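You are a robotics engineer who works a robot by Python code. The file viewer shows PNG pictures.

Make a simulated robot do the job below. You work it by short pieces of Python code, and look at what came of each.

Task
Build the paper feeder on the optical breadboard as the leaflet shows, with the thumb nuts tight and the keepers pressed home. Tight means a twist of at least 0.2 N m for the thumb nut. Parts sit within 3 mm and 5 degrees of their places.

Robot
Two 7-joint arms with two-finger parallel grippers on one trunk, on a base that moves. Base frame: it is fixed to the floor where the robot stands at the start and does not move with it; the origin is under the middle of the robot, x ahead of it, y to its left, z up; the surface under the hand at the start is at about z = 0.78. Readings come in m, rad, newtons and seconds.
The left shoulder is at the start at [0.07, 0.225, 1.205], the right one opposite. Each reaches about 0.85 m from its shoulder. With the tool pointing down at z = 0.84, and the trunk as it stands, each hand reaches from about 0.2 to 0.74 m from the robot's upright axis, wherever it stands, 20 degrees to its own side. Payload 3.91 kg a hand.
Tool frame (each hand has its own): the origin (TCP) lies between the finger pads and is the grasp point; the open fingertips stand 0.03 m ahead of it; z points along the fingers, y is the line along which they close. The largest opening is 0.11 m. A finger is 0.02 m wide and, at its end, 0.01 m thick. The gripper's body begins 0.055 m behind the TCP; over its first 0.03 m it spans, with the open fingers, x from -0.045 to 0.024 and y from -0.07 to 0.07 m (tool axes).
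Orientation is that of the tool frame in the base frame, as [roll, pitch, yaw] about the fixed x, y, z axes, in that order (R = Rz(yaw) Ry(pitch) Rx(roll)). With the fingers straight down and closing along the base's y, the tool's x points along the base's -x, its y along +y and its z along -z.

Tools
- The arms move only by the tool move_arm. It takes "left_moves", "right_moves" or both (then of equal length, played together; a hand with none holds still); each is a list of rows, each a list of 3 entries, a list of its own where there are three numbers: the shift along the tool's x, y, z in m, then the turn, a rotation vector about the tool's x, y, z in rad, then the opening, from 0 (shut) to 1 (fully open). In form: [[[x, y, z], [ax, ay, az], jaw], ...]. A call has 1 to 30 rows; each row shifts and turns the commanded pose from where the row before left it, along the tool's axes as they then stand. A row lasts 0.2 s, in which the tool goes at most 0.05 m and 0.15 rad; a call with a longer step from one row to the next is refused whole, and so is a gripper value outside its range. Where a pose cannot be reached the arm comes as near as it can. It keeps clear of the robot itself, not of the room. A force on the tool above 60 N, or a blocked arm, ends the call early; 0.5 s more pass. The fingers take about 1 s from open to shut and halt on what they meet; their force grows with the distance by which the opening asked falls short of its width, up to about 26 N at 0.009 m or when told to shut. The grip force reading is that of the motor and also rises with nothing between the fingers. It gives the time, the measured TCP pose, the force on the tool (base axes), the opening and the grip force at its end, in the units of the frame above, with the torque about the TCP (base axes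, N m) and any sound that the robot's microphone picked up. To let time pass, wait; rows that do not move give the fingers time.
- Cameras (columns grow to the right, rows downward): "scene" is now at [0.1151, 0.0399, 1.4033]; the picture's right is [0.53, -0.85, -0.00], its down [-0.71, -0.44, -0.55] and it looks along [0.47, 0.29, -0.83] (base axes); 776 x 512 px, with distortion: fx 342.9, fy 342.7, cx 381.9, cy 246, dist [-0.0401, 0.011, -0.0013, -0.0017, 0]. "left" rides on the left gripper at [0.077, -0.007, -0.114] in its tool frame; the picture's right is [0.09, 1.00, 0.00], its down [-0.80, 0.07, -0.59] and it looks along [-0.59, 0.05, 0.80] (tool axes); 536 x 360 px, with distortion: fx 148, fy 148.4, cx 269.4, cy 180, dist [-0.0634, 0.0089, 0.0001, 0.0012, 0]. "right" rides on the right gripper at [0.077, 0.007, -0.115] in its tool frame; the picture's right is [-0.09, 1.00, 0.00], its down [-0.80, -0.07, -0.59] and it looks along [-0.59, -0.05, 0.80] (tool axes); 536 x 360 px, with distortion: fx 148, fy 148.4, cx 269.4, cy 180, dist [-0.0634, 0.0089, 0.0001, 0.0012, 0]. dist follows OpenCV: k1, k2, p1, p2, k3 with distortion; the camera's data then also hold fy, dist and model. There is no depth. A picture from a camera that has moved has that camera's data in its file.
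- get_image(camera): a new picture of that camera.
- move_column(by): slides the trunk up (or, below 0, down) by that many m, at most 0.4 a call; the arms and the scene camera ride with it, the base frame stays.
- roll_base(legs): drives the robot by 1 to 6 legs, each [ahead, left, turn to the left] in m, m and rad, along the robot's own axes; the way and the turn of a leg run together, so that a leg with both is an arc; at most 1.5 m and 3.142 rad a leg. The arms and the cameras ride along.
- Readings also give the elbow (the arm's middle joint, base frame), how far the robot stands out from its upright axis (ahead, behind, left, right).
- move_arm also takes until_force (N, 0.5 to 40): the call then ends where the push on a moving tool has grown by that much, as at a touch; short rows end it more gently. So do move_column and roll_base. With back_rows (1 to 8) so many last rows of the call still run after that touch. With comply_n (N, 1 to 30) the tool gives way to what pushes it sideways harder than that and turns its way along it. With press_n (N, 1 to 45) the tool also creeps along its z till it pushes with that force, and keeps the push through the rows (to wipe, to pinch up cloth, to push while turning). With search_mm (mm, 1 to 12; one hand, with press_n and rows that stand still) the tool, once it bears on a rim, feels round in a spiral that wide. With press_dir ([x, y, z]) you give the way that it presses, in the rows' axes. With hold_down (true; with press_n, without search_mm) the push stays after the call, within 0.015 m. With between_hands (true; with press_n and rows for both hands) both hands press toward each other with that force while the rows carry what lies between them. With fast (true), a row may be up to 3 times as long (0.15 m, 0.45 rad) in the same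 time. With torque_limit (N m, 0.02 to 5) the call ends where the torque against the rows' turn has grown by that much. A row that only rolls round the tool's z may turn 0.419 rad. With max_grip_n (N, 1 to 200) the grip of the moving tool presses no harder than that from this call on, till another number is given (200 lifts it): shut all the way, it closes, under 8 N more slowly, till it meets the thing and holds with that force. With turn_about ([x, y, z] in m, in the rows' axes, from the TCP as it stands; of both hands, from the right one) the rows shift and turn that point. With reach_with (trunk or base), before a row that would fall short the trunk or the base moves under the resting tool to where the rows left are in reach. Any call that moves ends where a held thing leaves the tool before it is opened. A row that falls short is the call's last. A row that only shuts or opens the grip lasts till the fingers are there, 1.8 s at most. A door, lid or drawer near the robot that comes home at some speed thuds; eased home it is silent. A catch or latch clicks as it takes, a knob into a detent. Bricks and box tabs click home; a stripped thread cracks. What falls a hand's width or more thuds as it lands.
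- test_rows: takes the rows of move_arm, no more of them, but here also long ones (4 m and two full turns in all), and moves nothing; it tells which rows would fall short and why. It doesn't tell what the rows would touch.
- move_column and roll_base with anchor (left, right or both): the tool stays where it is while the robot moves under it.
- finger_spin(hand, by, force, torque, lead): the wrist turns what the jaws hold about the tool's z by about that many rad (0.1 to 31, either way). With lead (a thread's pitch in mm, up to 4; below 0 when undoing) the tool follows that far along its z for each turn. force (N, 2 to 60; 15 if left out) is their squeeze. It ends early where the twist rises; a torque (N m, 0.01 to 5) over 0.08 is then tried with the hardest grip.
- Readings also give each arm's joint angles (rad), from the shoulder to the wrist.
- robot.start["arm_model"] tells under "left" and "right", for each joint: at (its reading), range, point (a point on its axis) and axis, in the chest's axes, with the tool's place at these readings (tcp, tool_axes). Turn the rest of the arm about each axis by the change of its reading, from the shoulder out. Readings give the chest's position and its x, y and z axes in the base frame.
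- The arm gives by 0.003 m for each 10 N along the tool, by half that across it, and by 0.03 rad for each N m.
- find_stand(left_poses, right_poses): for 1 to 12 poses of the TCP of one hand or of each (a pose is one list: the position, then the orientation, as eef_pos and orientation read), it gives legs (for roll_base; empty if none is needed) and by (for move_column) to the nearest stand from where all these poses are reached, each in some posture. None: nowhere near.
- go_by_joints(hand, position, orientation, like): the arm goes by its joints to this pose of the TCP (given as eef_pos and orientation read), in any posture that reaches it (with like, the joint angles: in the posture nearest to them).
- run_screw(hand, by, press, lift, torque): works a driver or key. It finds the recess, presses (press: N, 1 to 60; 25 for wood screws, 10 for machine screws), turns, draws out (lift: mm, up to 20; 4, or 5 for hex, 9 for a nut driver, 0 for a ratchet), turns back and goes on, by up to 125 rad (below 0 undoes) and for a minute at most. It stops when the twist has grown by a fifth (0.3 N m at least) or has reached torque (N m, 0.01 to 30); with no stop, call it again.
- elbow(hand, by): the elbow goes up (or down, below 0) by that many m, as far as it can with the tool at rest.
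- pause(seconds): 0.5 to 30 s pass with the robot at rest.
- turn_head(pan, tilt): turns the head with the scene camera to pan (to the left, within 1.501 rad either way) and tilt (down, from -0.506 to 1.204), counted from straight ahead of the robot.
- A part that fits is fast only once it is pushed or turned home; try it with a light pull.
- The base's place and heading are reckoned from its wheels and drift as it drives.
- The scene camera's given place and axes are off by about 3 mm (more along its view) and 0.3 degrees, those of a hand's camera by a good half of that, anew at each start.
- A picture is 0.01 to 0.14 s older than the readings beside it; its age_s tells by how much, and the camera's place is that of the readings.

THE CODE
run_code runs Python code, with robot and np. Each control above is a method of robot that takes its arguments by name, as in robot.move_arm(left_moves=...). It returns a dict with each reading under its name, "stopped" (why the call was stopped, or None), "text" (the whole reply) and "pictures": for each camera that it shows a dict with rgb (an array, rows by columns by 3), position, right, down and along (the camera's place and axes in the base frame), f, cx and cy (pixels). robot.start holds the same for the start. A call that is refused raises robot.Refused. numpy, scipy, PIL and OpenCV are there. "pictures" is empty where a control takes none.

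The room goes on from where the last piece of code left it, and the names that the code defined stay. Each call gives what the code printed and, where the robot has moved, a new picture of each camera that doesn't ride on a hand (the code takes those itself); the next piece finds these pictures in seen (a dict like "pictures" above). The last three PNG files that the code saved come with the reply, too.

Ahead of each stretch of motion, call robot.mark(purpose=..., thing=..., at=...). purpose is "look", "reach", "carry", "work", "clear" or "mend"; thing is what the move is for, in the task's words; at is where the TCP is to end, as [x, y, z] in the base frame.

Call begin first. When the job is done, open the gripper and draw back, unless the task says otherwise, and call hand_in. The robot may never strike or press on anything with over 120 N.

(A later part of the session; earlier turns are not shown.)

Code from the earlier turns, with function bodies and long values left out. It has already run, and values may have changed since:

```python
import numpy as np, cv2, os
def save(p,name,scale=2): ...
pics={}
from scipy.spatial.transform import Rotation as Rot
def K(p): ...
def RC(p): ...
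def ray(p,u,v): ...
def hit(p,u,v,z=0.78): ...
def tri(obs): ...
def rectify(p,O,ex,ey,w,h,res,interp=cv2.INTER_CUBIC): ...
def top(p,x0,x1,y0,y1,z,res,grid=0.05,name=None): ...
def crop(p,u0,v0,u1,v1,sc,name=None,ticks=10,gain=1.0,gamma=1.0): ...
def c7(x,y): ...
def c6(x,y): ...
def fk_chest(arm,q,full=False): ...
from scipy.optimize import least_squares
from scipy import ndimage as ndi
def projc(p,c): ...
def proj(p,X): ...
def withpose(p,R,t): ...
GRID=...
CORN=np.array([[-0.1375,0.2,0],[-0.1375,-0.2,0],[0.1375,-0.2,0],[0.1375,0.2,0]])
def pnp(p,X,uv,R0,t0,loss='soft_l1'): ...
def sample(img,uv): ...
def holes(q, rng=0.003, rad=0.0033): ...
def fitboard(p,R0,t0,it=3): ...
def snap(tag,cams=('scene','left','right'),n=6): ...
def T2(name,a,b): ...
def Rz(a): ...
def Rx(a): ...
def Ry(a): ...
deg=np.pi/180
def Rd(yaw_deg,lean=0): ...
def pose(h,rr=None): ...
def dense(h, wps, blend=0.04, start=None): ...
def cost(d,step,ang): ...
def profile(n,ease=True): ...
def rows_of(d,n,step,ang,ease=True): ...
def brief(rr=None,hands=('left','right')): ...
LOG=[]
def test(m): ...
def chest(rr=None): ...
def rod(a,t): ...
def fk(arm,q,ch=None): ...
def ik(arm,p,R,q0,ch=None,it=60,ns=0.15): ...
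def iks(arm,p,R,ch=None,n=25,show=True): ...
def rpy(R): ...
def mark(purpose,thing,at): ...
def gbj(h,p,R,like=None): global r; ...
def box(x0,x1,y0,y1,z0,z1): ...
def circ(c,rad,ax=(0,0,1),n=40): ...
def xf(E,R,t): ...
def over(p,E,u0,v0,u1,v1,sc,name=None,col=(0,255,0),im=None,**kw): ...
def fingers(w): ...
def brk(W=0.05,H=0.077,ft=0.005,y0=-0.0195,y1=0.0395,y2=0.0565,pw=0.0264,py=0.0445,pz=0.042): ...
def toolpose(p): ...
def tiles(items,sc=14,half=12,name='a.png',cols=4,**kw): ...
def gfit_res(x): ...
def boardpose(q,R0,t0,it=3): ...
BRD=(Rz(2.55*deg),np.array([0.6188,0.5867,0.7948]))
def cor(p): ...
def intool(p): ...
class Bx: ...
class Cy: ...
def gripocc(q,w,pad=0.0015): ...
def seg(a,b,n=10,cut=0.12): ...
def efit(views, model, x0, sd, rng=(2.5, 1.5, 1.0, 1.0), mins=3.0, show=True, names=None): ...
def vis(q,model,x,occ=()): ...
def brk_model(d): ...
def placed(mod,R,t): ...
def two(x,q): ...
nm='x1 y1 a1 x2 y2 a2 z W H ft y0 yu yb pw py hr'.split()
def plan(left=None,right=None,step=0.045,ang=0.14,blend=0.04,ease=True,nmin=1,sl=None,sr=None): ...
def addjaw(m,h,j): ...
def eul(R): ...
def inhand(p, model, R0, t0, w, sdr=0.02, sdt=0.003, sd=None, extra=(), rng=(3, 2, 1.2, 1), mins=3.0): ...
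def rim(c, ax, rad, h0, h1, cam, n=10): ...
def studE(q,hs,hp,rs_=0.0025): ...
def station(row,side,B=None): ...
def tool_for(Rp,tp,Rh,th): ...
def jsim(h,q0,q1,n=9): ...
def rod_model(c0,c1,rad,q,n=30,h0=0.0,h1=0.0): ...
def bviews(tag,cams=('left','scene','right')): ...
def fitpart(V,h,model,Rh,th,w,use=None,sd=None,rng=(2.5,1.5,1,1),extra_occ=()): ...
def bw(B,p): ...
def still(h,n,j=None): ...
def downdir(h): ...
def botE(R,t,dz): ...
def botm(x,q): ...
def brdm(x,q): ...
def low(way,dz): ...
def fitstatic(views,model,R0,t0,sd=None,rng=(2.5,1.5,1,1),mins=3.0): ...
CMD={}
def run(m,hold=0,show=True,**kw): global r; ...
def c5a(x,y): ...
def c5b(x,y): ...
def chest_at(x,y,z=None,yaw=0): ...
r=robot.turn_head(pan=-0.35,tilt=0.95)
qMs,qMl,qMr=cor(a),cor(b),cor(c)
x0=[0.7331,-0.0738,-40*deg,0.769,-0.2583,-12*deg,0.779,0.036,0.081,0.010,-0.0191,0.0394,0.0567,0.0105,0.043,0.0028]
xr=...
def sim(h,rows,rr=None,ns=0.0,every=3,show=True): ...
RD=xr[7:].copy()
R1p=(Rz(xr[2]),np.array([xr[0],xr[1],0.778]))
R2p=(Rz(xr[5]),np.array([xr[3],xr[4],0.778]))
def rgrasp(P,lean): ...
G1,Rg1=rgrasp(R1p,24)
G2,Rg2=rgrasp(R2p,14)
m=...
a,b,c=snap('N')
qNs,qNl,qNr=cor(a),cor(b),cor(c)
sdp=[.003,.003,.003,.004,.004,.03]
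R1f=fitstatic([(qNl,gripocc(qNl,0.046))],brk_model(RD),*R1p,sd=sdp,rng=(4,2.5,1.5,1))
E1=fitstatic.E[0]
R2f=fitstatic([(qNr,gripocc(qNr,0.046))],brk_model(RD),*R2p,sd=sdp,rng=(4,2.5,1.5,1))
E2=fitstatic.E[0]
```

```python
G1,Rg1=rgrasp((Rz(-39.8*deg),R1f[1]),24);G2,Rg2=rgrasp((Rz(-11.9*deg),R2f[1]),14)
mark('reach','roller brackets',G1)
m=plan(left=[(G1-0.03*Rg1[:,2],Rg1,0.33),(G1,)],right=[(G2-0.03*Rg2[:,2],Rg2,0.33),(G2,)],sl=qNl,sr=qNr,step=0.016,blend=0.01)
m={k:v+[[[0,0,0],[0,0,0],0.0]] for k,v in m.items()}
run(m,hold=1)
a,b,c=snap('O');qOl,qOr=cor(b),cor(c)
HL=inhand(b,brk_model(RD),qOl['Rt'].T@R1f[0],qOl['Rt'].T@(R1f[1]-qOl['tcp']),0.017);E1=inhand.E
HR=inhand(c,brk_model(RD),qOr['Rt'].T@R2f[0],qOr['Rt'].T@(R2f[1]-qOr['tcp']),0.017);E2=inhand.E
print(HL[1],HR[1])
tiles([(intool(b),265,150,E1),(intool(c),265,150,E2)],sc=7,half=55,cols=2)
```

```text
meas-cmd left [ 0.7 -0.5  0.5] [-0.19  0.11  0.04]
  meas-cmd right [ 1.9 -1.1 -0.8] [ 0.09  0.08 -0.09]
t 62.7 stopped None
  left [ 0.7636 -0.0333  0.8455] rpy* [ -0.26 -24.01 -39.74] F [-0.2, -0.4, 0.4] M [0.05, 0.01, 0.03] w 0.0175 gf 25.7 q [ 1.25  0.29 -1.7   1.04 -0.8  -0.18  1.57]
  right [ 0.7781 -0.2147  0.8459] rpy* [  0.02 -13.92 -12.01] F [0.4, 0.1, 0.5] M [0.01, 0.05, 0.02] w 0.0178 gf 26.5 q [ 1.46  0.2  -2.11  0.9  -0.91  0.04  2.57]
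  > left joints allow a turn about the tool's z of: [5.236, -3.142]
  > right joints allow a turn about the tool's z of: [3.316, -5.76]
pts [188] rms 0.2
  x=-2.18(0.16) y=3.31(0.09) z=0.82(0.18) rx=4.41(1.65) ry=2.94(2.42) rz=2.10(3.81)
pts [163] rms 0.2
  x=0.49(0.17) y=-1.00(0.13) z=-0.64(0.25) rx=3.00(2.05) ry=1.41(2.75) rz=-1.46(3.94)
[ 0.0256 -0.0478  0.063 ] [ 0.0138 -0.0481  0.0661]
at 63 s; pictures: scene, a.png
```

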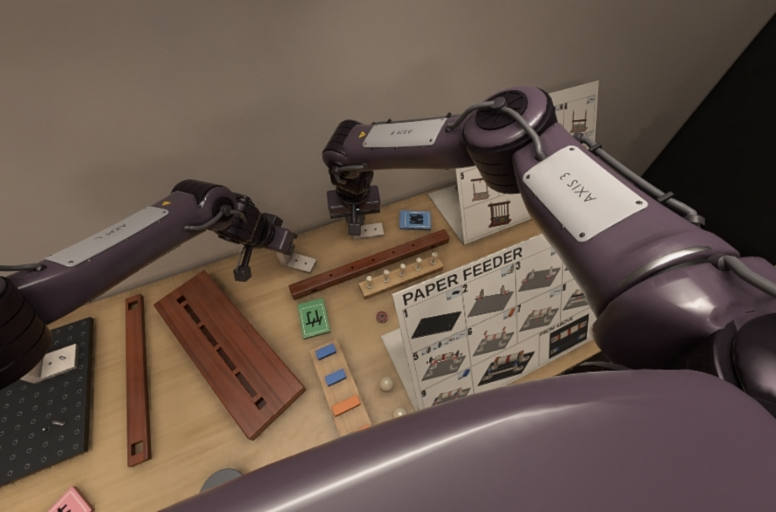

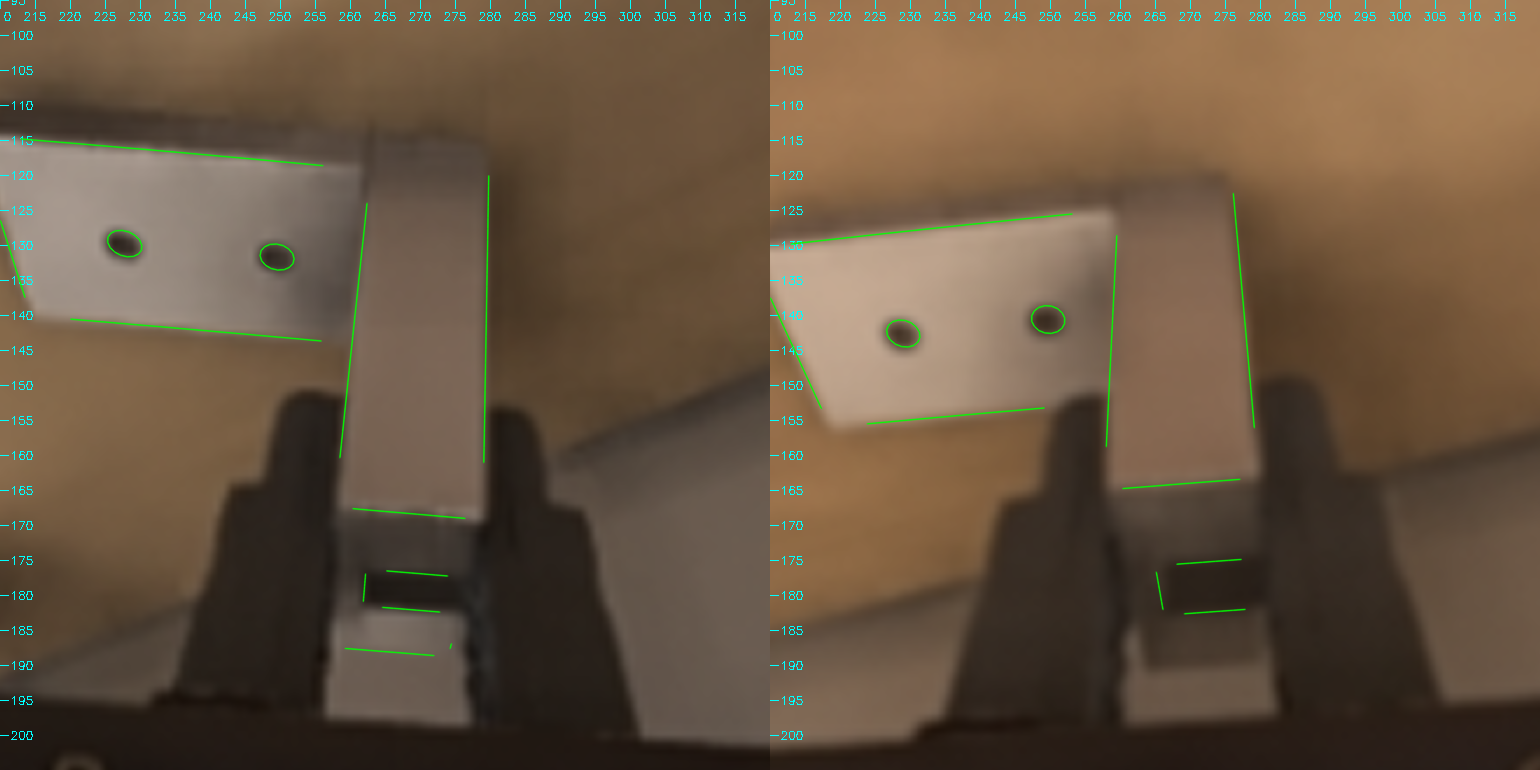

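```python
pl,Rl=pose('left');pr,Rr=pose('right')
RtL=Rz(182.5*deg)@HL[0].T;RtR=Rz(2.5*deg)@HR[0].T;print(eul(RtL),eul(RtR))
m=plan(left=[(pl+[-0.012,0.008,0.05],),([0.68,0.03,0.94],Rz(-45*deg)@Rl),([0.575,0.09,0.96],RtL)],right=[(pr+[-0.012,0,0.05],),([0.675,-0.2,0.995],RtR)],step=0.04)
test(m);sim('left',m['left_moves'],every=4);sim('right',m['right_moves'],every=5);
ch=chest_at(0.12,0.55)
iks('left',[0.551,0.421,0.837],Rd(-90),ch);iks('left',[0.356,0.79,0.81],Rd(-90),ch);iks('left',[0.662,0.751,0.837],Rd(-90),ch);
```

```text
[  -0.69  -24.14 -177.1 ] [ -0.22 -14.39   2.34]
20 rows: every row is in reach
   3 [ 0.719 -0.003  0.918] [ 1.38  0.53 -1.69  1.38 -0.91 -0.05  1.38] e 0.000 elbow [0.48 0.3  1.23]
   7 [0.671 0.032 0.944] [ 1.49  0.65 -1.77  1.49 -1.    0.23  0.9 ] e 0.000 elbow [0.46 0.33 1.26]
   11 [0.636 0.053 0.951] [ 1.6   0.6  -1.9   1.45 -1.12  0.45  0.38] e 0.000 elbow [0.47 0.32 1.28]
   15 [0.6   0.073 0.958] [ 1.71  0.51 -2.06  1.46 -1.23  0.58 -0.12] e 0.000 elbow [0.48 0.29 1.31]
   19 [0.572 0.089 0.963] [ 1.8   0.44 -2.16  1.54 -1.28  0.59 -0.48] e 0.000 elbow [0.49 0.27 1.34]
   4 [ 0.763 -0.215  0.893] [ 1.56  0.29 -2.08  1.08 -0.98  0.    2.62] e 0.000 elbow [ 0.49 -0.36  1.27]
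   9 [ 0.733 -0.21   0.932] [ 1.66  0.4  -2.05  1.33 -1.03 -0.04  2.64] e 0.000 elbow [ 0.48 -0.39  1.3 ]
   14 [ 0.699 -0.205  0.968] [ 1.75  0.49 -2.03  1.55 -1.08 -0.06  2.65] e 0.000 elbow [ 0.47 -0.41  1.32]
   19 [ 0.671 -0.2    0.998] [ 1.83  0.55 -2.    1.71 -1.13 -0.06  2.65] e 0.000 elbow [ 0.46 -0.43  1.34]
left [0.551 0.421 0.837]
    [ 1.19 -0.26 -1.71  0.89 -1.31 -0.26  1.13] margin 0.14 elbow [0.45 0.68 1.18]
    [ 0.33 -0.3  -0.68  1.2  -0.18 -1.64 -0.65] margin 0.10 elbow [0.29 0.67 1.02]
    [ 0.36 -0.37 -0.84  1.1   0.79 -1.62 -1.47] margin 0.03 elbow [0.3  0.65 1.03]
    [ 1.51 -0.38 -2.27  1.05 -0.94  0.27  1.54] margin 0.02 elbow [0.46 0.65 1.26]
left [0.356 0.79  0.81 ]
    [ 1.09  1.17 -1.99  2.19 -0.91 -0.62  0.84] margin 0.32 elbow [0.3  1.04 1.22]
    [-0.68  0.05 -0.14  2.2   0.81 -1.51 -2.23] margin 0.31 elbow [0.02 0.79 1.04]
    [-0.69 -0.16  0.25  2.21 -0.64 -1.5  -1.22] margin 0.25 elbow [0.01 0.73 1.04]
    [ 1.56  0.95 -2.57  2.21 -0.68 -0.52  1.  ] margin 0.00 elbow [0.37 1.01 1.27]
left [0.662 0.751 0.837]
    [ 1.39  0.5  -1.93  1.19 -1.1   0.02  0.72] margin 0.36 elbow [0.46 0.9  1.23]
    [ 0.32 -0.02 -0.05  1.36  0.03 -1.68 -1.55] margin 0.32 elbow [0.3  0.77 1.01]
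    [ 0.35 -0.   -0.17  1.32  0.52 -1.69 -1.93] margin 0.32 elbow [0.31 0.77 1.01]
    [ 0.37 -0.04  0.11  1.29 -0.68 -1.69 -0.99] margin 0.32 elbow [0.32 0.77 1.01]
at 63 s; pictures: scene
```

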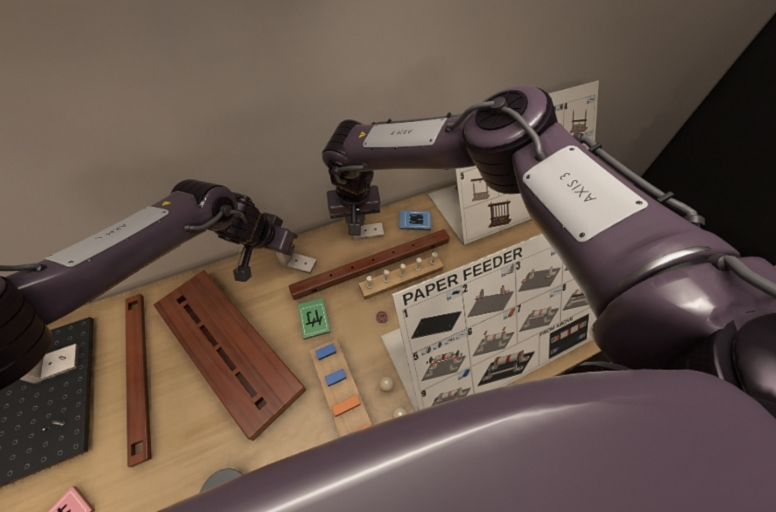

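```python
mark('carry','roller brackets',[0.56,0.64,0.96])
run(m)
r=robot.roll_base(legs=[[-0.02,0.56,0.02]]);CMD.clear();brief();print(r['robot x, y, heading'])
r=robot.turn_head(pan=0.2,tilt=1.0)
a,b,c=snap('P')
save(a,'a.png');save(b,'b.png');save(c,'c.png')
```

```text
meas-cmd left [-0.3  1.8  2. ] [-0.06  0.09  0.11]
  meas-cmd right [ 1.5  1.2 -1. ] [ 0.06 -0.14 -0.05]
t 67.2 stopped None
  left [0.5739 0.0921 0.9615] rpy* [  -0.84  -24.12 -176.96] F [0.9, -0.3, -0.8] M [0.01, -0.03, 0.02] w 0.0175 gf 26.5 q [ 1.81  0.43 -2.19  1.54 -1.26  0.6  -0.48]
  right [ 0.6744 -0.1976  0.9946] rpy* [ -0.26 -14.61   2.38] F [-0.3, 0.6, -0.2] M [0.0, 0.01, -0.03] w 0.0178 gf 25.9 q [ 1.81  0.56 -2.    1.7  -1.13 -0.07  2.64]
  > left joints allow a turn about the tool's z of: [2.618, -3.491]
  > right joints allow a turn about the tool's z of: [0.349, -5.934]
t 70.9 stopped None
  left [0.5621 0.6233 0.9598] rpy* [  -0.89  -24.06 -176.1 ] F [0.1, 0.4, -0.7] M [0.02, -0.04, 0.0] w 0.0175 gf 26.2 q [ 1.81  0.43 -2.19  1.54 -1.26  0.6  -0.48]
  right [0.6655 0.3344 0.9954] rpy* [ -0.15 -14.55   3.07] F [0.2, 0.5, -1.3] M [0.01, 0.0, 0.01] w 0.0178 gf 25.6 q [ 1.81  0.55 -2.    1.7  -1.13 -0.07  2.64]
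[0.1222, 0.4698, -0.008]
at 72 s; pictures: scene, a.png, b.png, c.png
```

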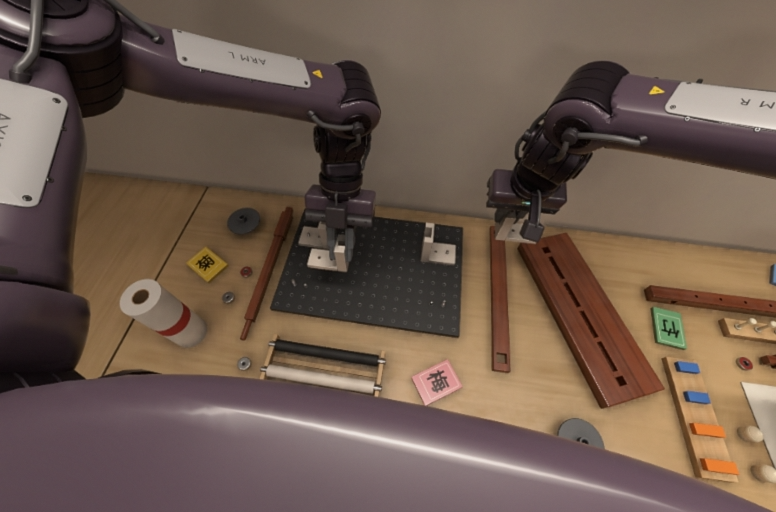

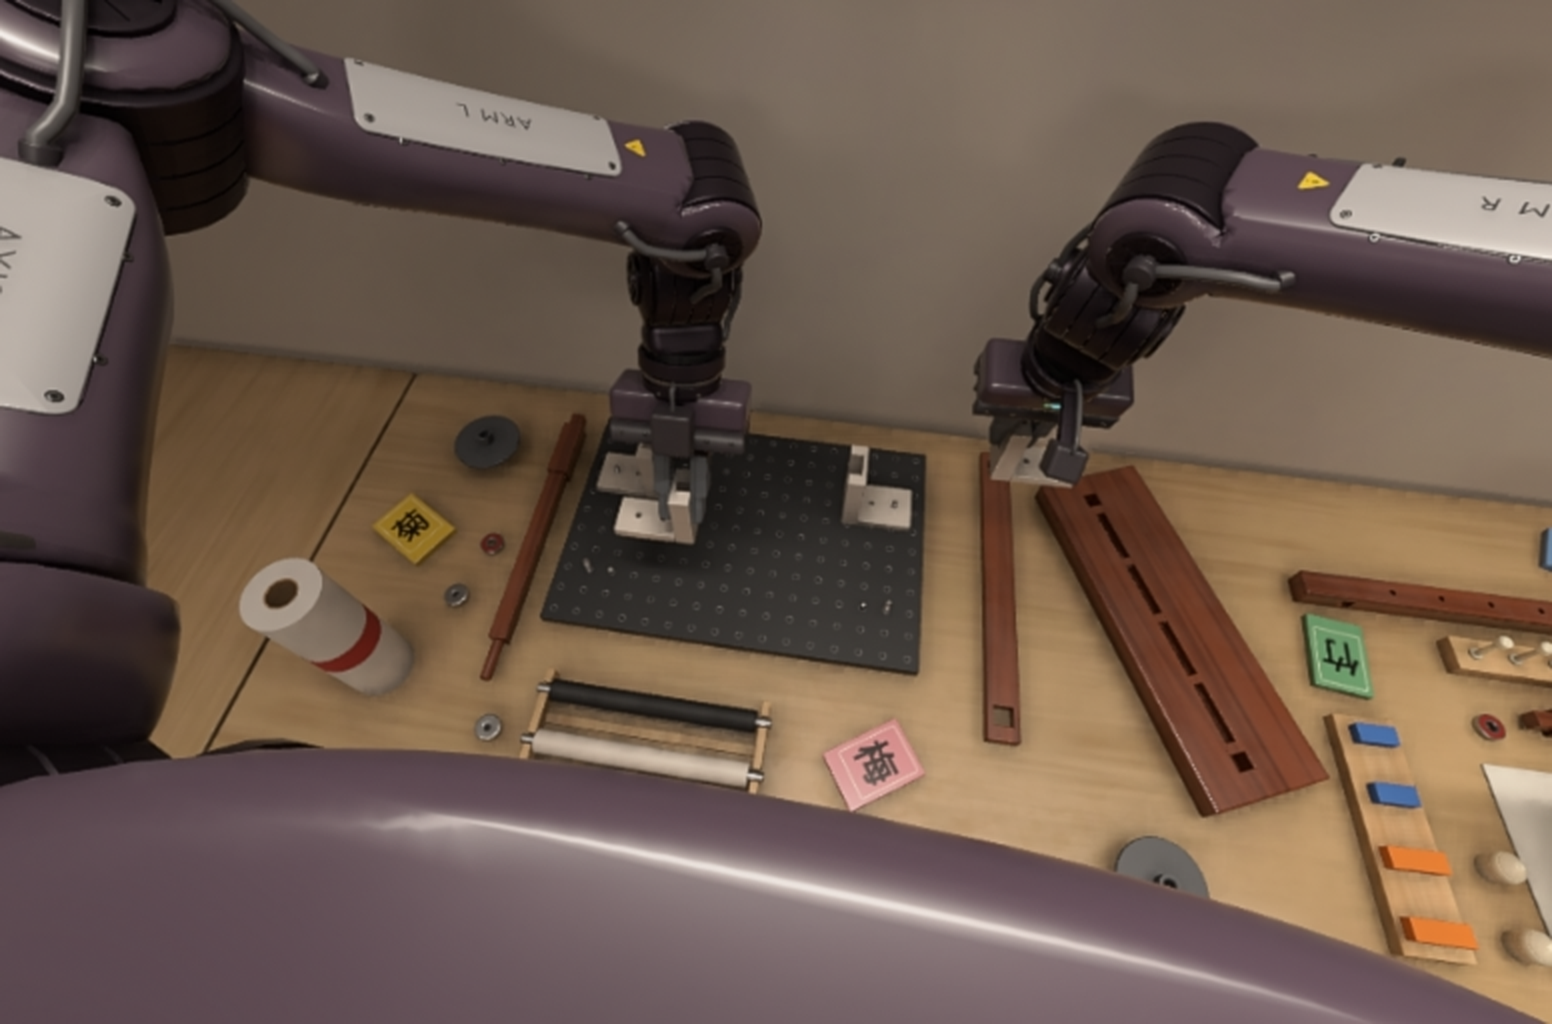

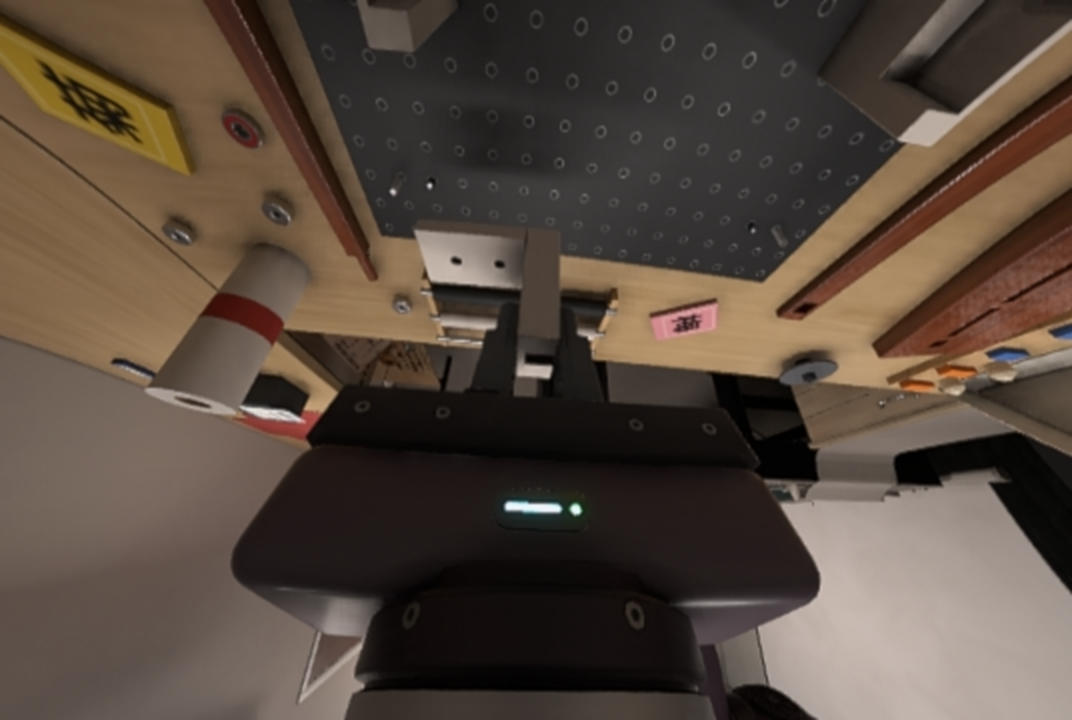

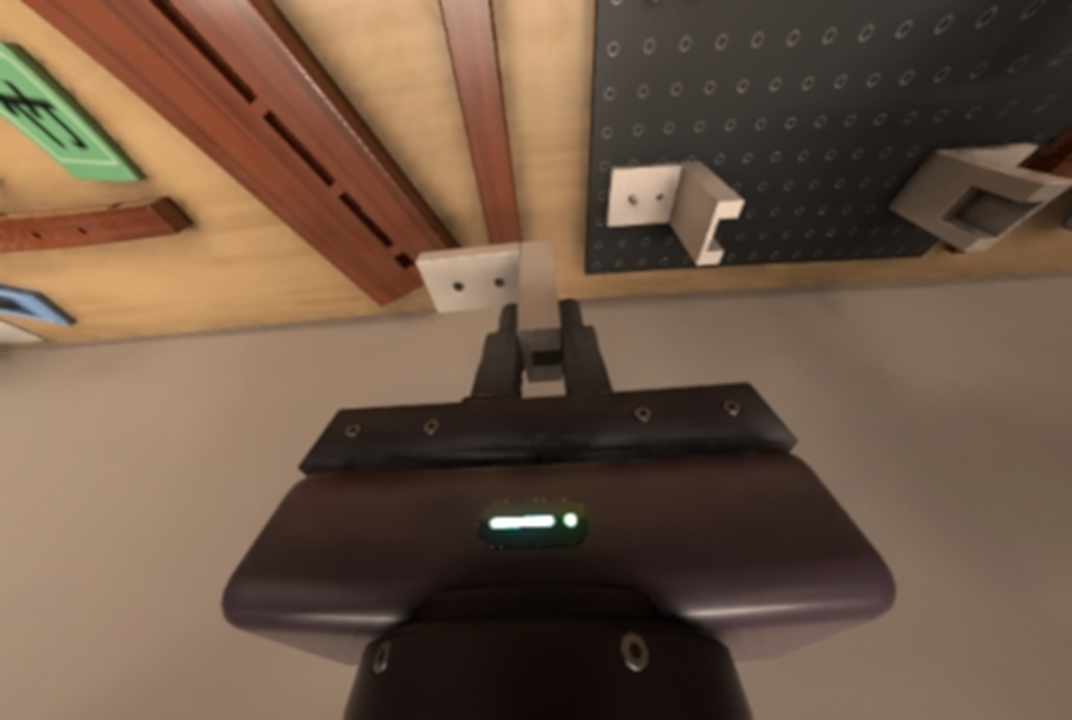

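```python
def reloc(tag,pts,cams=('scene','left','right')):
    global BRD
    q=cor(pics[tag+'_scene']);W=np.array([hit(q,u,v,0.795)[:2] for _,u,v in pts]);X=np.array([c[:2] for c,_,_ in pts])
    f=lambda x:((X@Rz(x[2])[:2,:2].T+x[:2])-W).ravel();x=least_squares(f,[0.62,0.587,0.04]).x
    B=(Rz(x[2]),np.array([x[0],x[1],0.795]));res=[]
    for c in cams:
        Rb,tb,qb=boardpose(cor(pics[tag+'_'+c]),*B);res.append((Rb,tb))
        if c=='scene': B=(Rb,tb)
    BRD=(Rz(np.mean([Rot.from_matrix(a).as_euler('xyz')[2] for a,b in res])),np.mean([b for a,b in res],0));print('BRD',BRD[1],Rot.from_matrix(BRD[0]).as_euler('xyz',degrees=True))
reloc('P',[(CORN[0],542/2,619/2),(CORN[1],917/2,670/2),(CORN[2],926/2,455/2)])
HL=inhand(b,brk_model(RD),*HL,0.017);HR=inhand(c,brk_model(RD),*HR,0.017)
PL,RL=tool_for(*[a_+d for a_,d in zip(station('front',1),(0,np.array([0,0,0.030])))],*HL)
PR,RR=tool_for(*[a_+d for a_,d in zip(station('front',-1),(0,np.array([0,0,0.030])))],*HR)
print(PL,eul(RL),PR,eul(RR))
m=plan(left=[(PL+[0,-0.005,0.025],RL),(PL,)],right=[([0.58,0.42,0.97],RR),(PR+[0,-0.003,0.025],),(PR,)],step=0.035);test(m);sim('right',m['right_moves'],every=9);sim('left',m['left_moves'],every=9);
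```

```text
holes 116 rms 0.10 board [0.6201 0.5797 0.7945] rpy [ 0.07 -0.17  2.27]
Traceback (most recent call last):
  File "code58", line 11, in <module>
    reloc('P',[(CORN[0],542/2,619/2),(CORN[1],917/2,670/2),(CORN[2],926/2,455/2)])
    ~~~~~^^^^^^^^^^^^^^^^^^^^^^^^^^^^^^^^^^^^^^^^^^^^^^^^^^^^^^^^^^^^^^^^^^^^^^^^^
  File "code58", line 8, in reloc
    Rb,tb,qb=boardpose(cor(pics[tag+'_'+c]),*B);res.append((Rb,tb))
             ~~~~~~~~~^^^^^^^^^^^^^^^^^^^^^^^^^
  File "code21", line 23, in boardpose
    R,t,n,e=fitboard(q,R0.T@RC(q),R0.T@(q['position']-t0),it)
            ~~~~~~~~^^^^^^^^^^^^^^^^^^^^^^^^^^^^^^^^^^^^^^^^^
  File "code10", line 47, in fitboard
    H=holes(withpose(p,R,t));R,t,e=pnp(p,H[:,:3],H[:,3:],R,t)
                                         ~^^^^^^
IndexError: too many indices for array: array is 1-dimensional, but 2 were indexed
at 72 s; pictures: none, as the robot has not moved
```

```python
def coarse(q,rad=0.0033):
    # shift of the whole grid in the board plane, by summed ring response
    g=q['rgb'].astype(np.float32).mean(2);hp=g-cv2.medianBlur(g.astype(np.uint8),11).astype(np.float32);hp=np.clip(hp,0,15)*(cv2.blur(g,(9,9))<100)
    t=np.linspace(0,2*np.pi,8,endpoint=False);ring=np.stack([rad*np.cos(t),rad*np.sin(t),0*t],1);X=(GRID[:,None]+ring).reshape(-1,3)
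    c=(X-q['position'])@RC(q);X=X[(c[:,2]>0.03)&(np.hypot(c[:,0],c[:,1])<1.6*c[:,2])];best=(-1,None)
    for dx in np.arange(-0.009,0.0091,0.001):
        for dy in np.arange(-0.009,0.0091,0.001):
            uv=proj(q,X+[dx,dy,0]);s_=ndi.map_coordinates(hp,[uv[:,1],uv[:,0]],order=1).sum()
            if s_>best[0]: best=(s_,np.array([dx,dy,0]))
    return best[1]
def fitboard(p,R0,t0,it=3):
    R,t=R0,t0-coarse(withpose(p,R0,t0))
    for k in range(it):
        H=holes(withpose(p,R,t));R,t,e=pnp(p,H[:,:3],H[:,3:],R,t)
    p['H']=H;return R,t,len(H),np.sqrt((e**2).mean())
reloc('P',[(CORN[0],542/2,619/2),(CORN[1],917/2,670/2),(CORN[2],926/2,455/2)])
HL=inhand(b,brk_model(RD),*HL,0.017);HR=inhand(c,brk_model(RD),*HR,0.017)
PL,RL=tool_for(*[a_+d for a_,d in zip(station('front',1),(0,np.array([0,0,0.030])))],*HL)
PR,RR=tool_for(*[a_+d for a_,d in zip(station('front',-1),(0,np.array([0,0,0.030])))],*HR)
print(PL,eul(RL),PR,eul(RR))
m=plan(left=[(PL+[0,-0.005,0.025],RL),(PL,)],right=[([0.58,0.42,0.97],RR),(PR+[0,-0.003,0.025],),(PR,)],step=0.035);test(m);sim('right',m['right_moves'],every=9);sim('left',m['left_moves'],every=9);
```

```text
holes 116 rms 0.10 board [0.6201 0.5797 0.7945] rpy [ 0.07 -0.17  2.27]
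holes 84 rms 0.07 board [0.6166 0.5769 0.7965] rpy [-0.09 -0.44  2.32]
holes 77 rms 0.11 board [0.621  0.5795 0.7948] rpy [-0.05  0.32  2.38]
BRD [0.6192 0.5787 0.7953] [0.     0.     2.3254]
pts [189] rms 0.19
  x=0.45(0.16) y=0.13(0.09) z=-0.14(0.17) rx=0.57(1.57) ry=-5.41(2.49) rz=0.55(3.60)
pts [171] rms 0.19
  x=-0.17(0.19) y=0.09(0.15) z=-0.07(0.28) rx=-0.10(2.00) ry=0.93(3.07) rz=-0.70(4.08)
[0.5422 0.6897 0.8928] [  -0.72  -23.83 -177.29] [0.5462 0.4614 0.8926] [ -0.21 -14.44   2.2 ]
8 rows: every row is in reach
   7 [0.542 0.461 0.895] [ 1.42  0.26 -1.85  1.75 -1.25 -0.46  3.  ] e 0.000 elbow [0.48 0.18 1.23]
   7 [0.539 0.688 0.895] [ 1.72  0.56 -2.3   1.55 -1.15  0.48 -0.59] e 0.000 elbow [0.46 0.84 1.31]
at 72 s; pictures: scene
```

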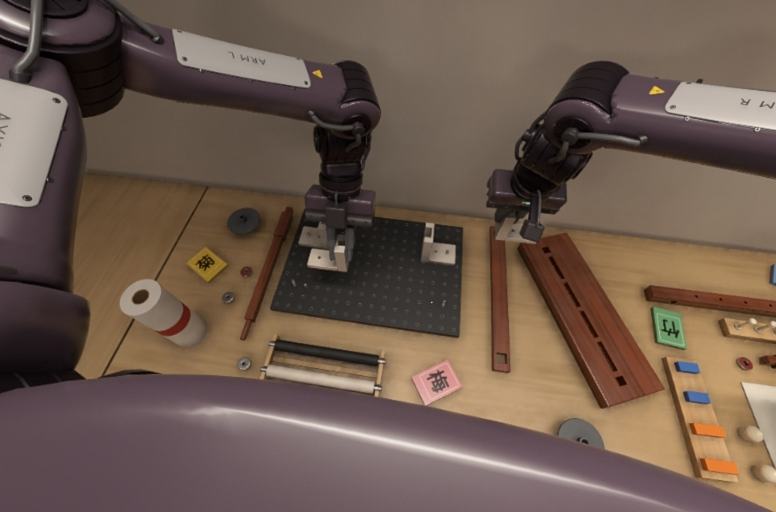

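```python
mark('carry','roller brackets',PL-[0,0,0.03])
run(m,hold=1)
a,b,c=snap('Q');V=bviews('Q')
def both_occ(V,wl,wr): return gripocc(V['left'],wl)+gripocc(V['right'],wr)
def measure_pair(V):
    out={}
    for h,H_,o in(('left',HL,'right'),('right',HR,'left')):
        print(h);fitpart(V,h,brk_model(RD),*H_,0.017,use=[h])
        out[h]=fitpart(V,h,brk_model(RD),*H_,0.017,extra_occ=gripocc(V[o],0.017));out[h+'E']=fitpart.E
    tiles([(V[c],*proj(V[c],out[h][1]+out[h][0]@[0,0.015,0.03])[0],out[h+'E'][c]) for h in('left','right') for c in V],sc=6,half=45,cols=3)
    return out
mp=measure_pair(V)
```

```text
meas-cmd left [ 1.4 -0.7  0.2] [ 0.11 -0.05  0.17]
  meas-cmd right [0.  2.1 0.6] [-0.11  0.17 -0.13]
t 75.2 stopped None
  left [0.5436 0.689  0.893 ] rpy* [  -0.84  -23.78 -177.08] F [-0.1, -0.2, -0.5] M [-0.03, -0.01, -0.03] w 0.0175 gf 26.0 q [ 1.68  0.57 -2.24  1.54 -1.2   0.45 -0.61]
  right [0.5462 0.4635 0.8932] rpy* [ -0.32 -14.27   2.1 ] F [0.5, -1.1, -0.3] M [0.01, 0.01, -0.03] w 0.0178 gf 26.0 q [ 1.43  0.25 -1.86  1.76 -1.25 -0.44  3.02]
  > left joints allow a turn about the tool's z of: [2.443, -3.665]
  > right joints allow a turn about the tool's z of: [0.0, -6.283]
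holes 66 rms 0.10 board [0.6171 0.5775 0.7981] rpy [-0.15 -0.22  2.34]
holes 85 rms 0.16 board [0.6201 0.5796 0.7946] rpy [-0.11 -0.09  2.24]
holes 85 rms 0.15 board [0.6218 0.5803 0.7951] rpy [-0.08  0.21  2.3 ]
left
pts [173] rms 0.19
  x=0.13(0.17) y=-0.13(0.10) z=-0.19(0.18) rx=-1.98(1.70) ry=-8.13(2.64) rz=1.80(3.74)
part in board [-72.907  160.5343  28.3173] [  -0.04    0.3  -179.68]
pts [175, 131, 109] rms 0.24
  x=-0.50(0.07) y=0.10(0.06) z=-0.60(0.06) rx=3.89(1.07) ry=-12.76(1.70) rz=6.81(1.39)
part in board [-73.5348 160.7664  27.9071] [  -0.38    0.57 -179.39]
right
pts [173] rms 0.2
  x=0.87(0.24) y=-0.19(0.14) z=-0.48(0.29) rx=-1.82(2.07) ry=-4.57(2.77) rz=-3.05(4.81)
part in board [ -76.8875 -161.8806   29.7328] [-0.14 -0.39 -0.15]
pts [129, 80, 173] rms 0.21
  x=1.08(0.08) y=-0.49(0.06) z=-0.65(0.06) rx=-3.06(1.34) ry=-9.74(1.61) rz=-13.67(1.66)
part in board [ -76.682  -162.1856   29.5605] [-0.2  -0.69 -0.76]
at 75 s; pictures: scene, a.png
```

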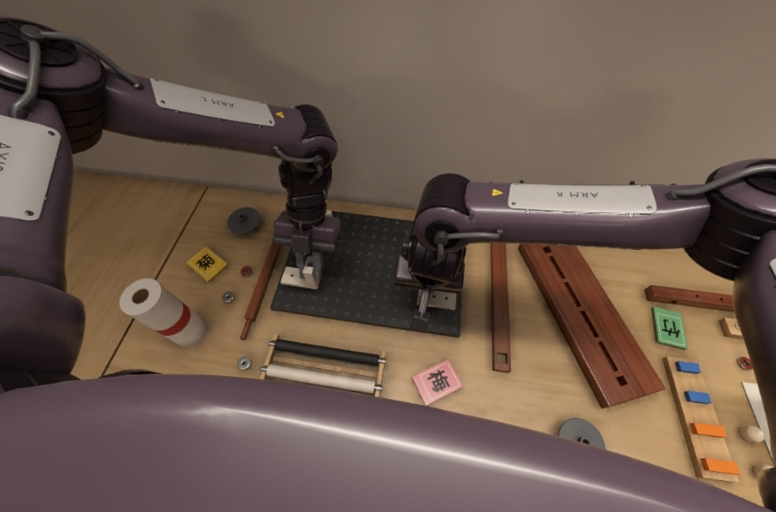

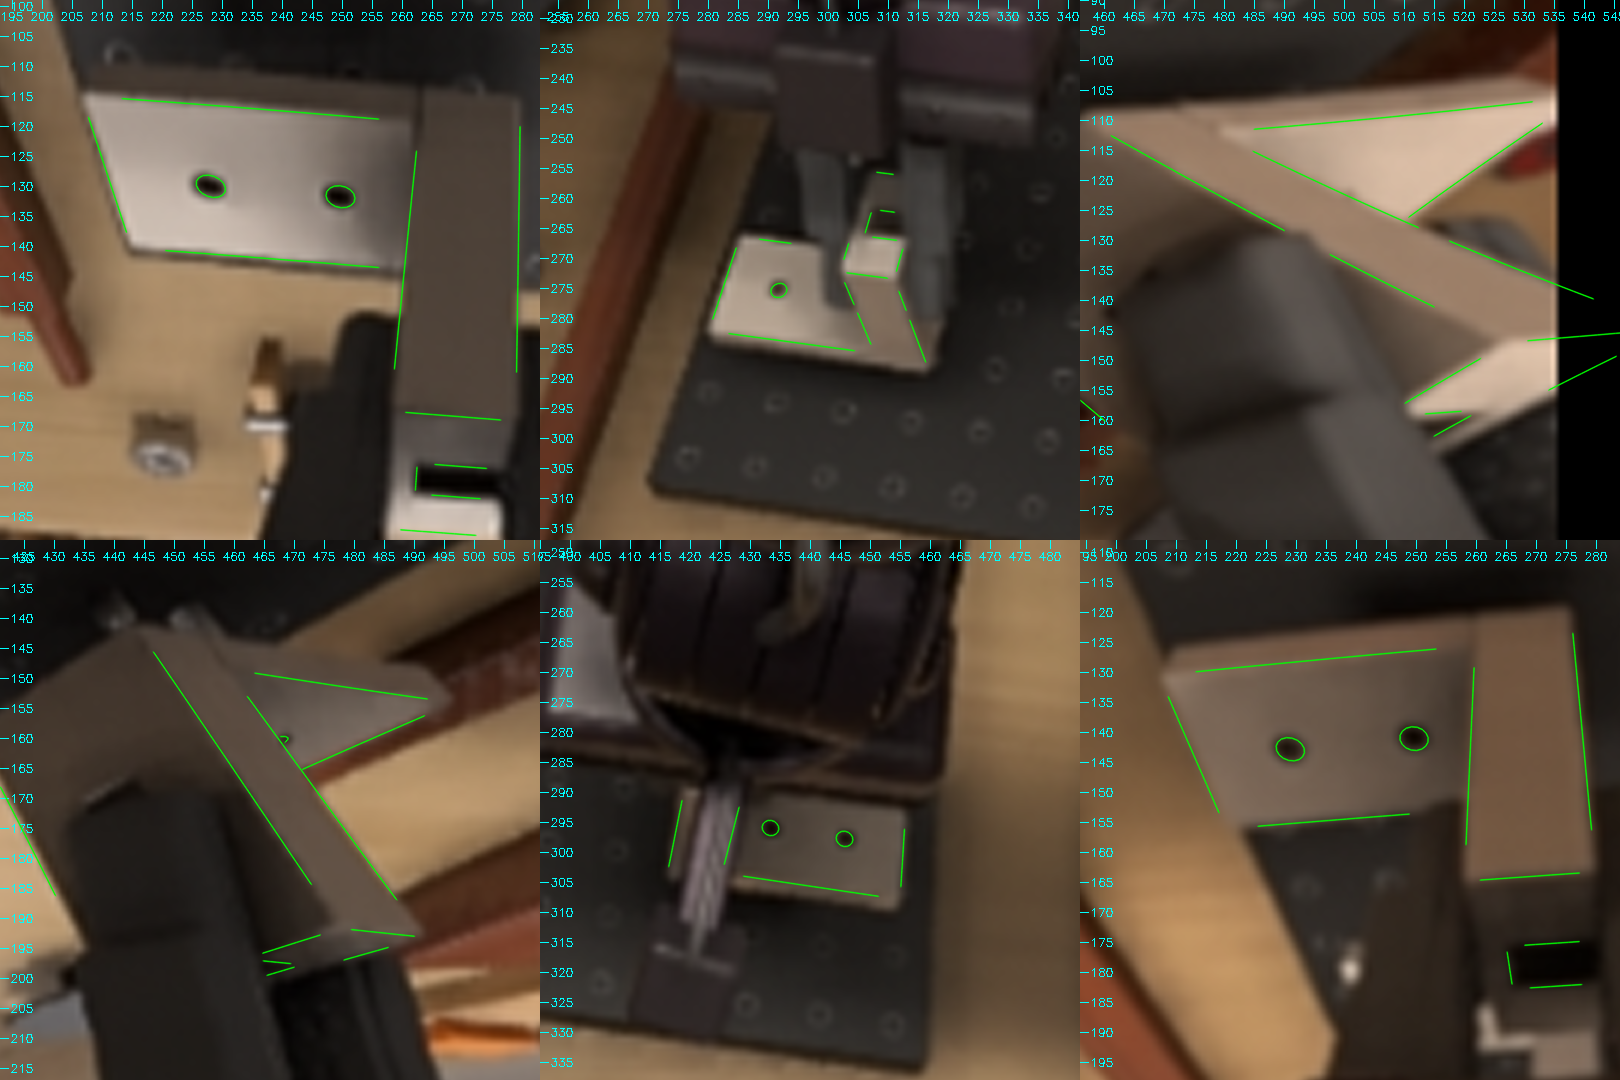

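```python
def lower(h,V,Rp,tp,side,row=-0.075):
    q=V[h];Rh=q['Rt'].T@Rp;th=q['Rt'].T@(tp-q['tcp'])
    p1,R1_=tool_for(Rz(np.pi if side>0 else 0),np.array([row,side*0.1625,0.0255]),Rh,th)
    mark('carry','roller bracket',bw(BRD,p1-[0,0,0.025]))
    run(plan(**{h:[(p1,R1_),(p1-[0,0,0.029],)],'s'+h[0]:q},step=0.003,blend=0.0005,ease=False),until_force=6);return Rh,th
E3=lambda *a:Rot.from_euler('xyz',a,degrees=True).as_matrix()
HL=lower('left',V,E3(-0.1,0.3,-179.55),np.array([-0.0734,0.1607,0.028]),1)
HR=lower('right',V,E3(-0.1,-0.4,-0.45),np.array([-0.0767,-0.1621,0.0296]),-1)
a,b,c=snap('R');V=bviews('R');mp=measure_pair(V)
```

```text
t 78.1 stopped stopped in row 11 (left hand): the force on the tool changed by as much as was asked; the commanded pose now lies on the row's line, as far along as the tool got
  left [0.541  0.6911 0.8646] rpy* [  -0.44  -24.24 -177.82] F [-0.1, -1.4, -0.2] M [-0.07, -0.02, 0.03] w 0.0175 gf 26.5 q [ 1.62  0.55 -2.26  1.48 -1.16  0.44 -0.64]
  > left joints allow a turn about the tool's z of: [2.443, -3.665]
  > stopped in row 11 (left hand): the force on the tool changed by as much as was asked; the commanded pose now lies on the row's line, as far along as the tool got
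t 79.8 stopped stopped in row 6 (right hand): the force on the tool changed by as much as was asked; the commanded pose now lies on the row's line, as far along as the tool got
  right [0.5468 0.4628 0.8856] rpy* [ -0.38 -14.21   2.61] F [-0.2, 1.4, -0.2] M [-0.01, -0.03, -0.01] w 0.0178 gf 25.5 q [ 1.42  0.26 -1.87  1.74 -1.23 -0.45  2.98]
  > right joints allow a turn about the tool's z of: [0.175, -6.283]
  > stopped in row 6 (right hand): the force on the tool changed by as much as was asked; the commanded pose now lies on the row's line, as far along as the tool got
holes 59 rms 0.11 board [0.6177 0.5775 0.7976] rpy [-0.13 -0.29  2.3 ]
holes 75 rms 0.12 board [0.6203 0.5797 0.7944] rpy [-0.12 -0.12  2.24]
holes 69 rms 0.11 board [0.6217 0.5803 0.7949] rpy [-0.05  0.2   2.25]
left
pts [179] rms 0.18
  x=0.82(0.15) y=-0.06(0.09) z=0.74(0.16) rx=2.23(1.58) ry=4.03(2.68) rz=-3.16(3.73)
part in board [-74.3969 162.061    0.719 ] [  0.18  -0.25 179.67]
pts [178, 144, 124] rms 0.25
  x=-0.10(0.07) y=0.10(0.06) z=0.18(0.06) rx=7.06(1.05) ry=-6.09(1.48) rz=4.93(1.52)
part in board [-75.3218 162.2137   0.1601] [  -0.1     0.33 -179.86]
right
pts [171] rms 0.22
  x=0.10(0.23) y=0.26(0.14) z=-0.11(0.28) rx=-0.31(2.02) ry=0.64(2.81) rz=6.77(4.78)
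part in board [ -73.8917 -163.3271   20.9264] [-0.18 -0.28  0.43]
pts [121, 81, 169] rms 0.23
  x=0.03(0.08) y=-0.11(0.06) z=-0.04(0.05) rx=-3.08(1.28) ry=-3.62(1.73) rz=-4.16(1.68)
part in board [ -73.9662 -163.7      20.9988] [-0.33 -0.52 -0.19]
at 80 s; pictures: scene, a.png
```

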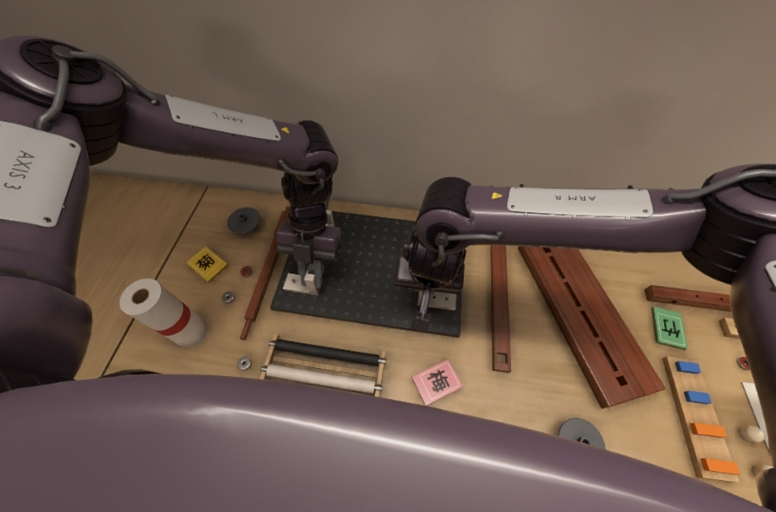

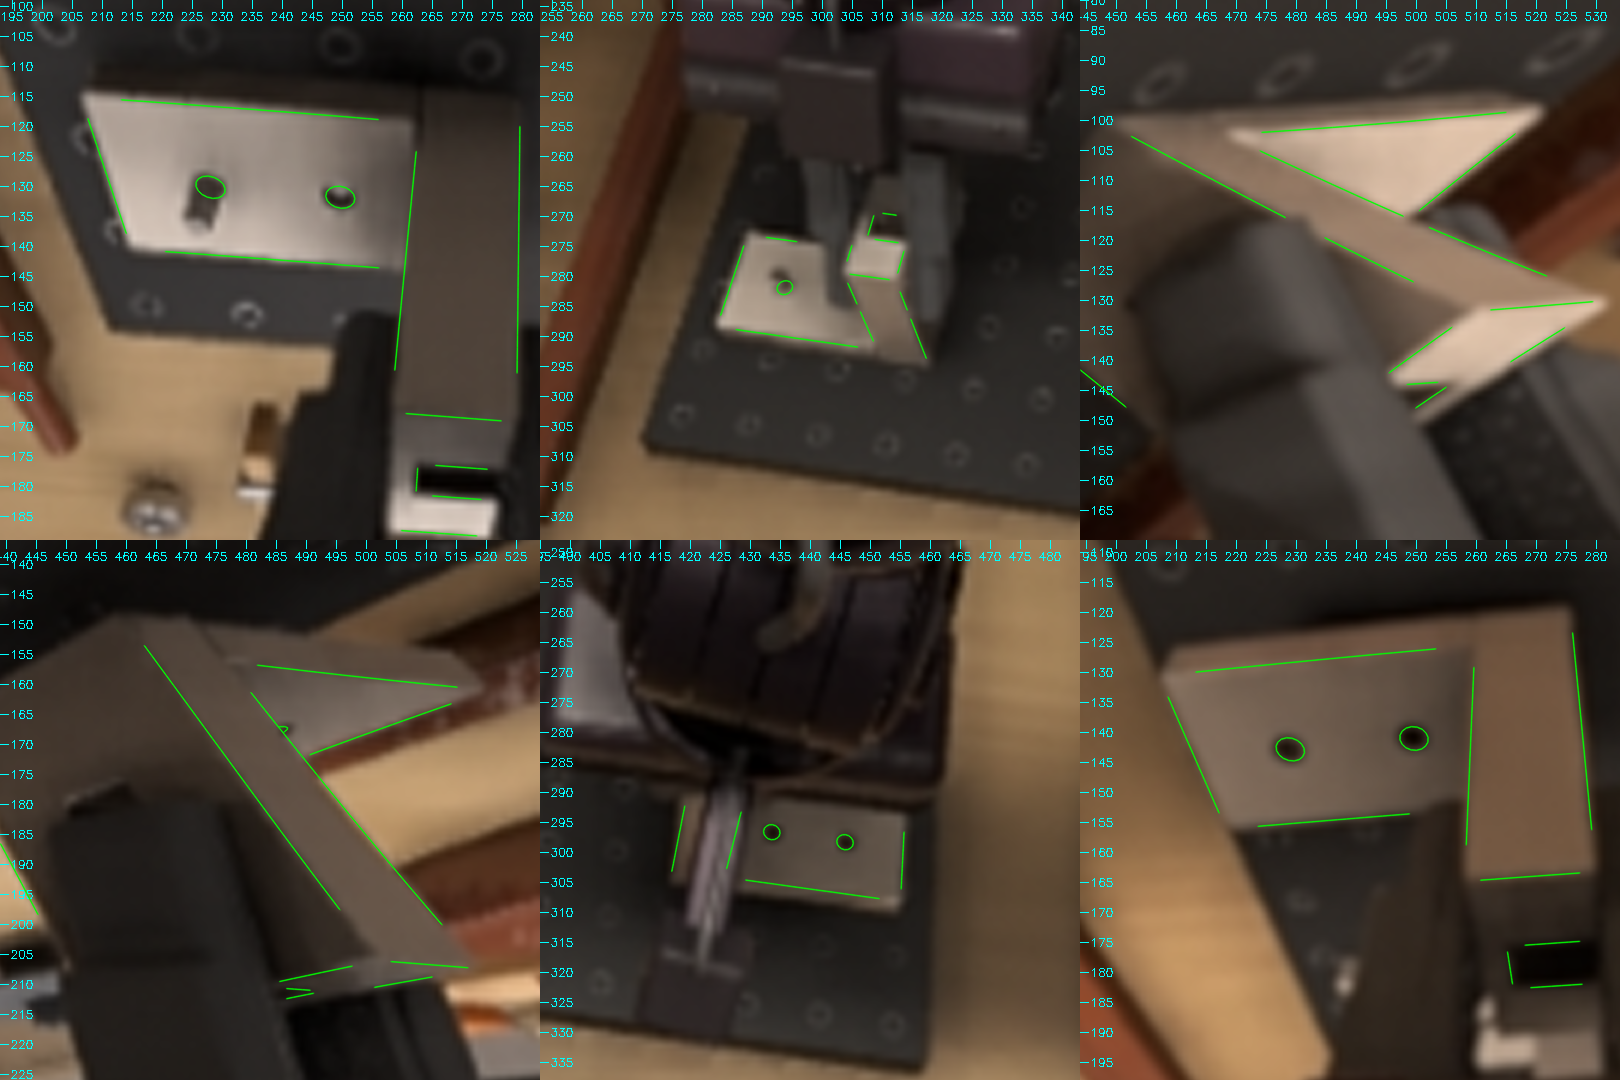

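```python
q=V['right'];d=np.array([-0.0011,0.0011,0.0008])
mark('carry','roller bracket',bw(BRD,q['tcp']+d-[0,0,0.021]))
run(plan(right=[(q['tcp']+d,),(q['tcp']+d-[0,0,0.026],)],sr=q,step=0.0018,blend=0.0003,ease=False),until_force=6)
a,b,c=snap('S');V=bviews('S');mp=measure_pair(V)
```

```text
t 83.5 stopped stopped in row 16 (right hand): the force on the tool changed by as much as was asked; the commanded pose now lies on the row's line, as far along as the tool got
  right [0.5448 0.4649 0.8655] rpy* [ -0.49 -14.32   2.9 ] F [2.2, -1.4, -0.3] M [-0.02, -0.07, 0.04] w 0.0178 gf 26.0 q [ 1.38  0.24 -1.89  1.7  -1.19 -0.48  2.95]
  > right joints allow a turn about the tool's z of: [0.175, -6.283]
  > stopped in row 16 (right hand): the force on the tool changed by as much as was asked; the commanded pose now lies on the row's line, as far along as the tool got
holes 53 rms 0.10 board [0.6177 0.5775 0.7976] rpy [-0.09 -0.28  2.28]
holes 76 rms 0.13 board [0.6201 0.5796 0.7946] rpy [-0.12 -0.1   2.23]
holes 63 rms 0.13 board [0.6218 0.5801 0.7947] rpy [-0.12  0.13  2.33]
left
pts [178] rms 0.17
  x=0.84(0.15) y=-0.07(0.09) z=0.76(0.16) rx=2.06(1.59) ry=4.30(2.67) rz=-3.37(3.69)
part in board [-73.9464 162.2781   0.5467] [  0.27  -0.22 179.66]
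pts [176, 145, 101] rms 0.25
  x=-0.07(0.07) y=0.06(0.06) z=0.21(0.06) rx=7.51(1.11) ry=-2.59(1.83) rz=4.34(1.61)
part in board [-74.8516 162.406    0.0022] [  -0.04    0.18 -179.9 ]
right
pts [164] rms 0.19
  x=-1.13(0.16) y=0.55(0.12) z=1.28(0.24) rx=3.08(1.86) ry=-3.29(2.74) rz=9.08(3.89)
part in board [ -76.2649 -161.1627    2.1027] [-0.16 -0.49  0.74]
pts [128, 68, 164] rms 0.24
  x=-0.05(0.08) y=-0.06(0.06) z=-0.06(0.06) rx=-2.53(1.21) ry=-2.85(1.62) rz=-3.34(1.64)
part in board [ -75.1835 -161.773     0.7624] [-0.48 -0.46  0.03]
at 84 s; pictures: scene, a.png
```

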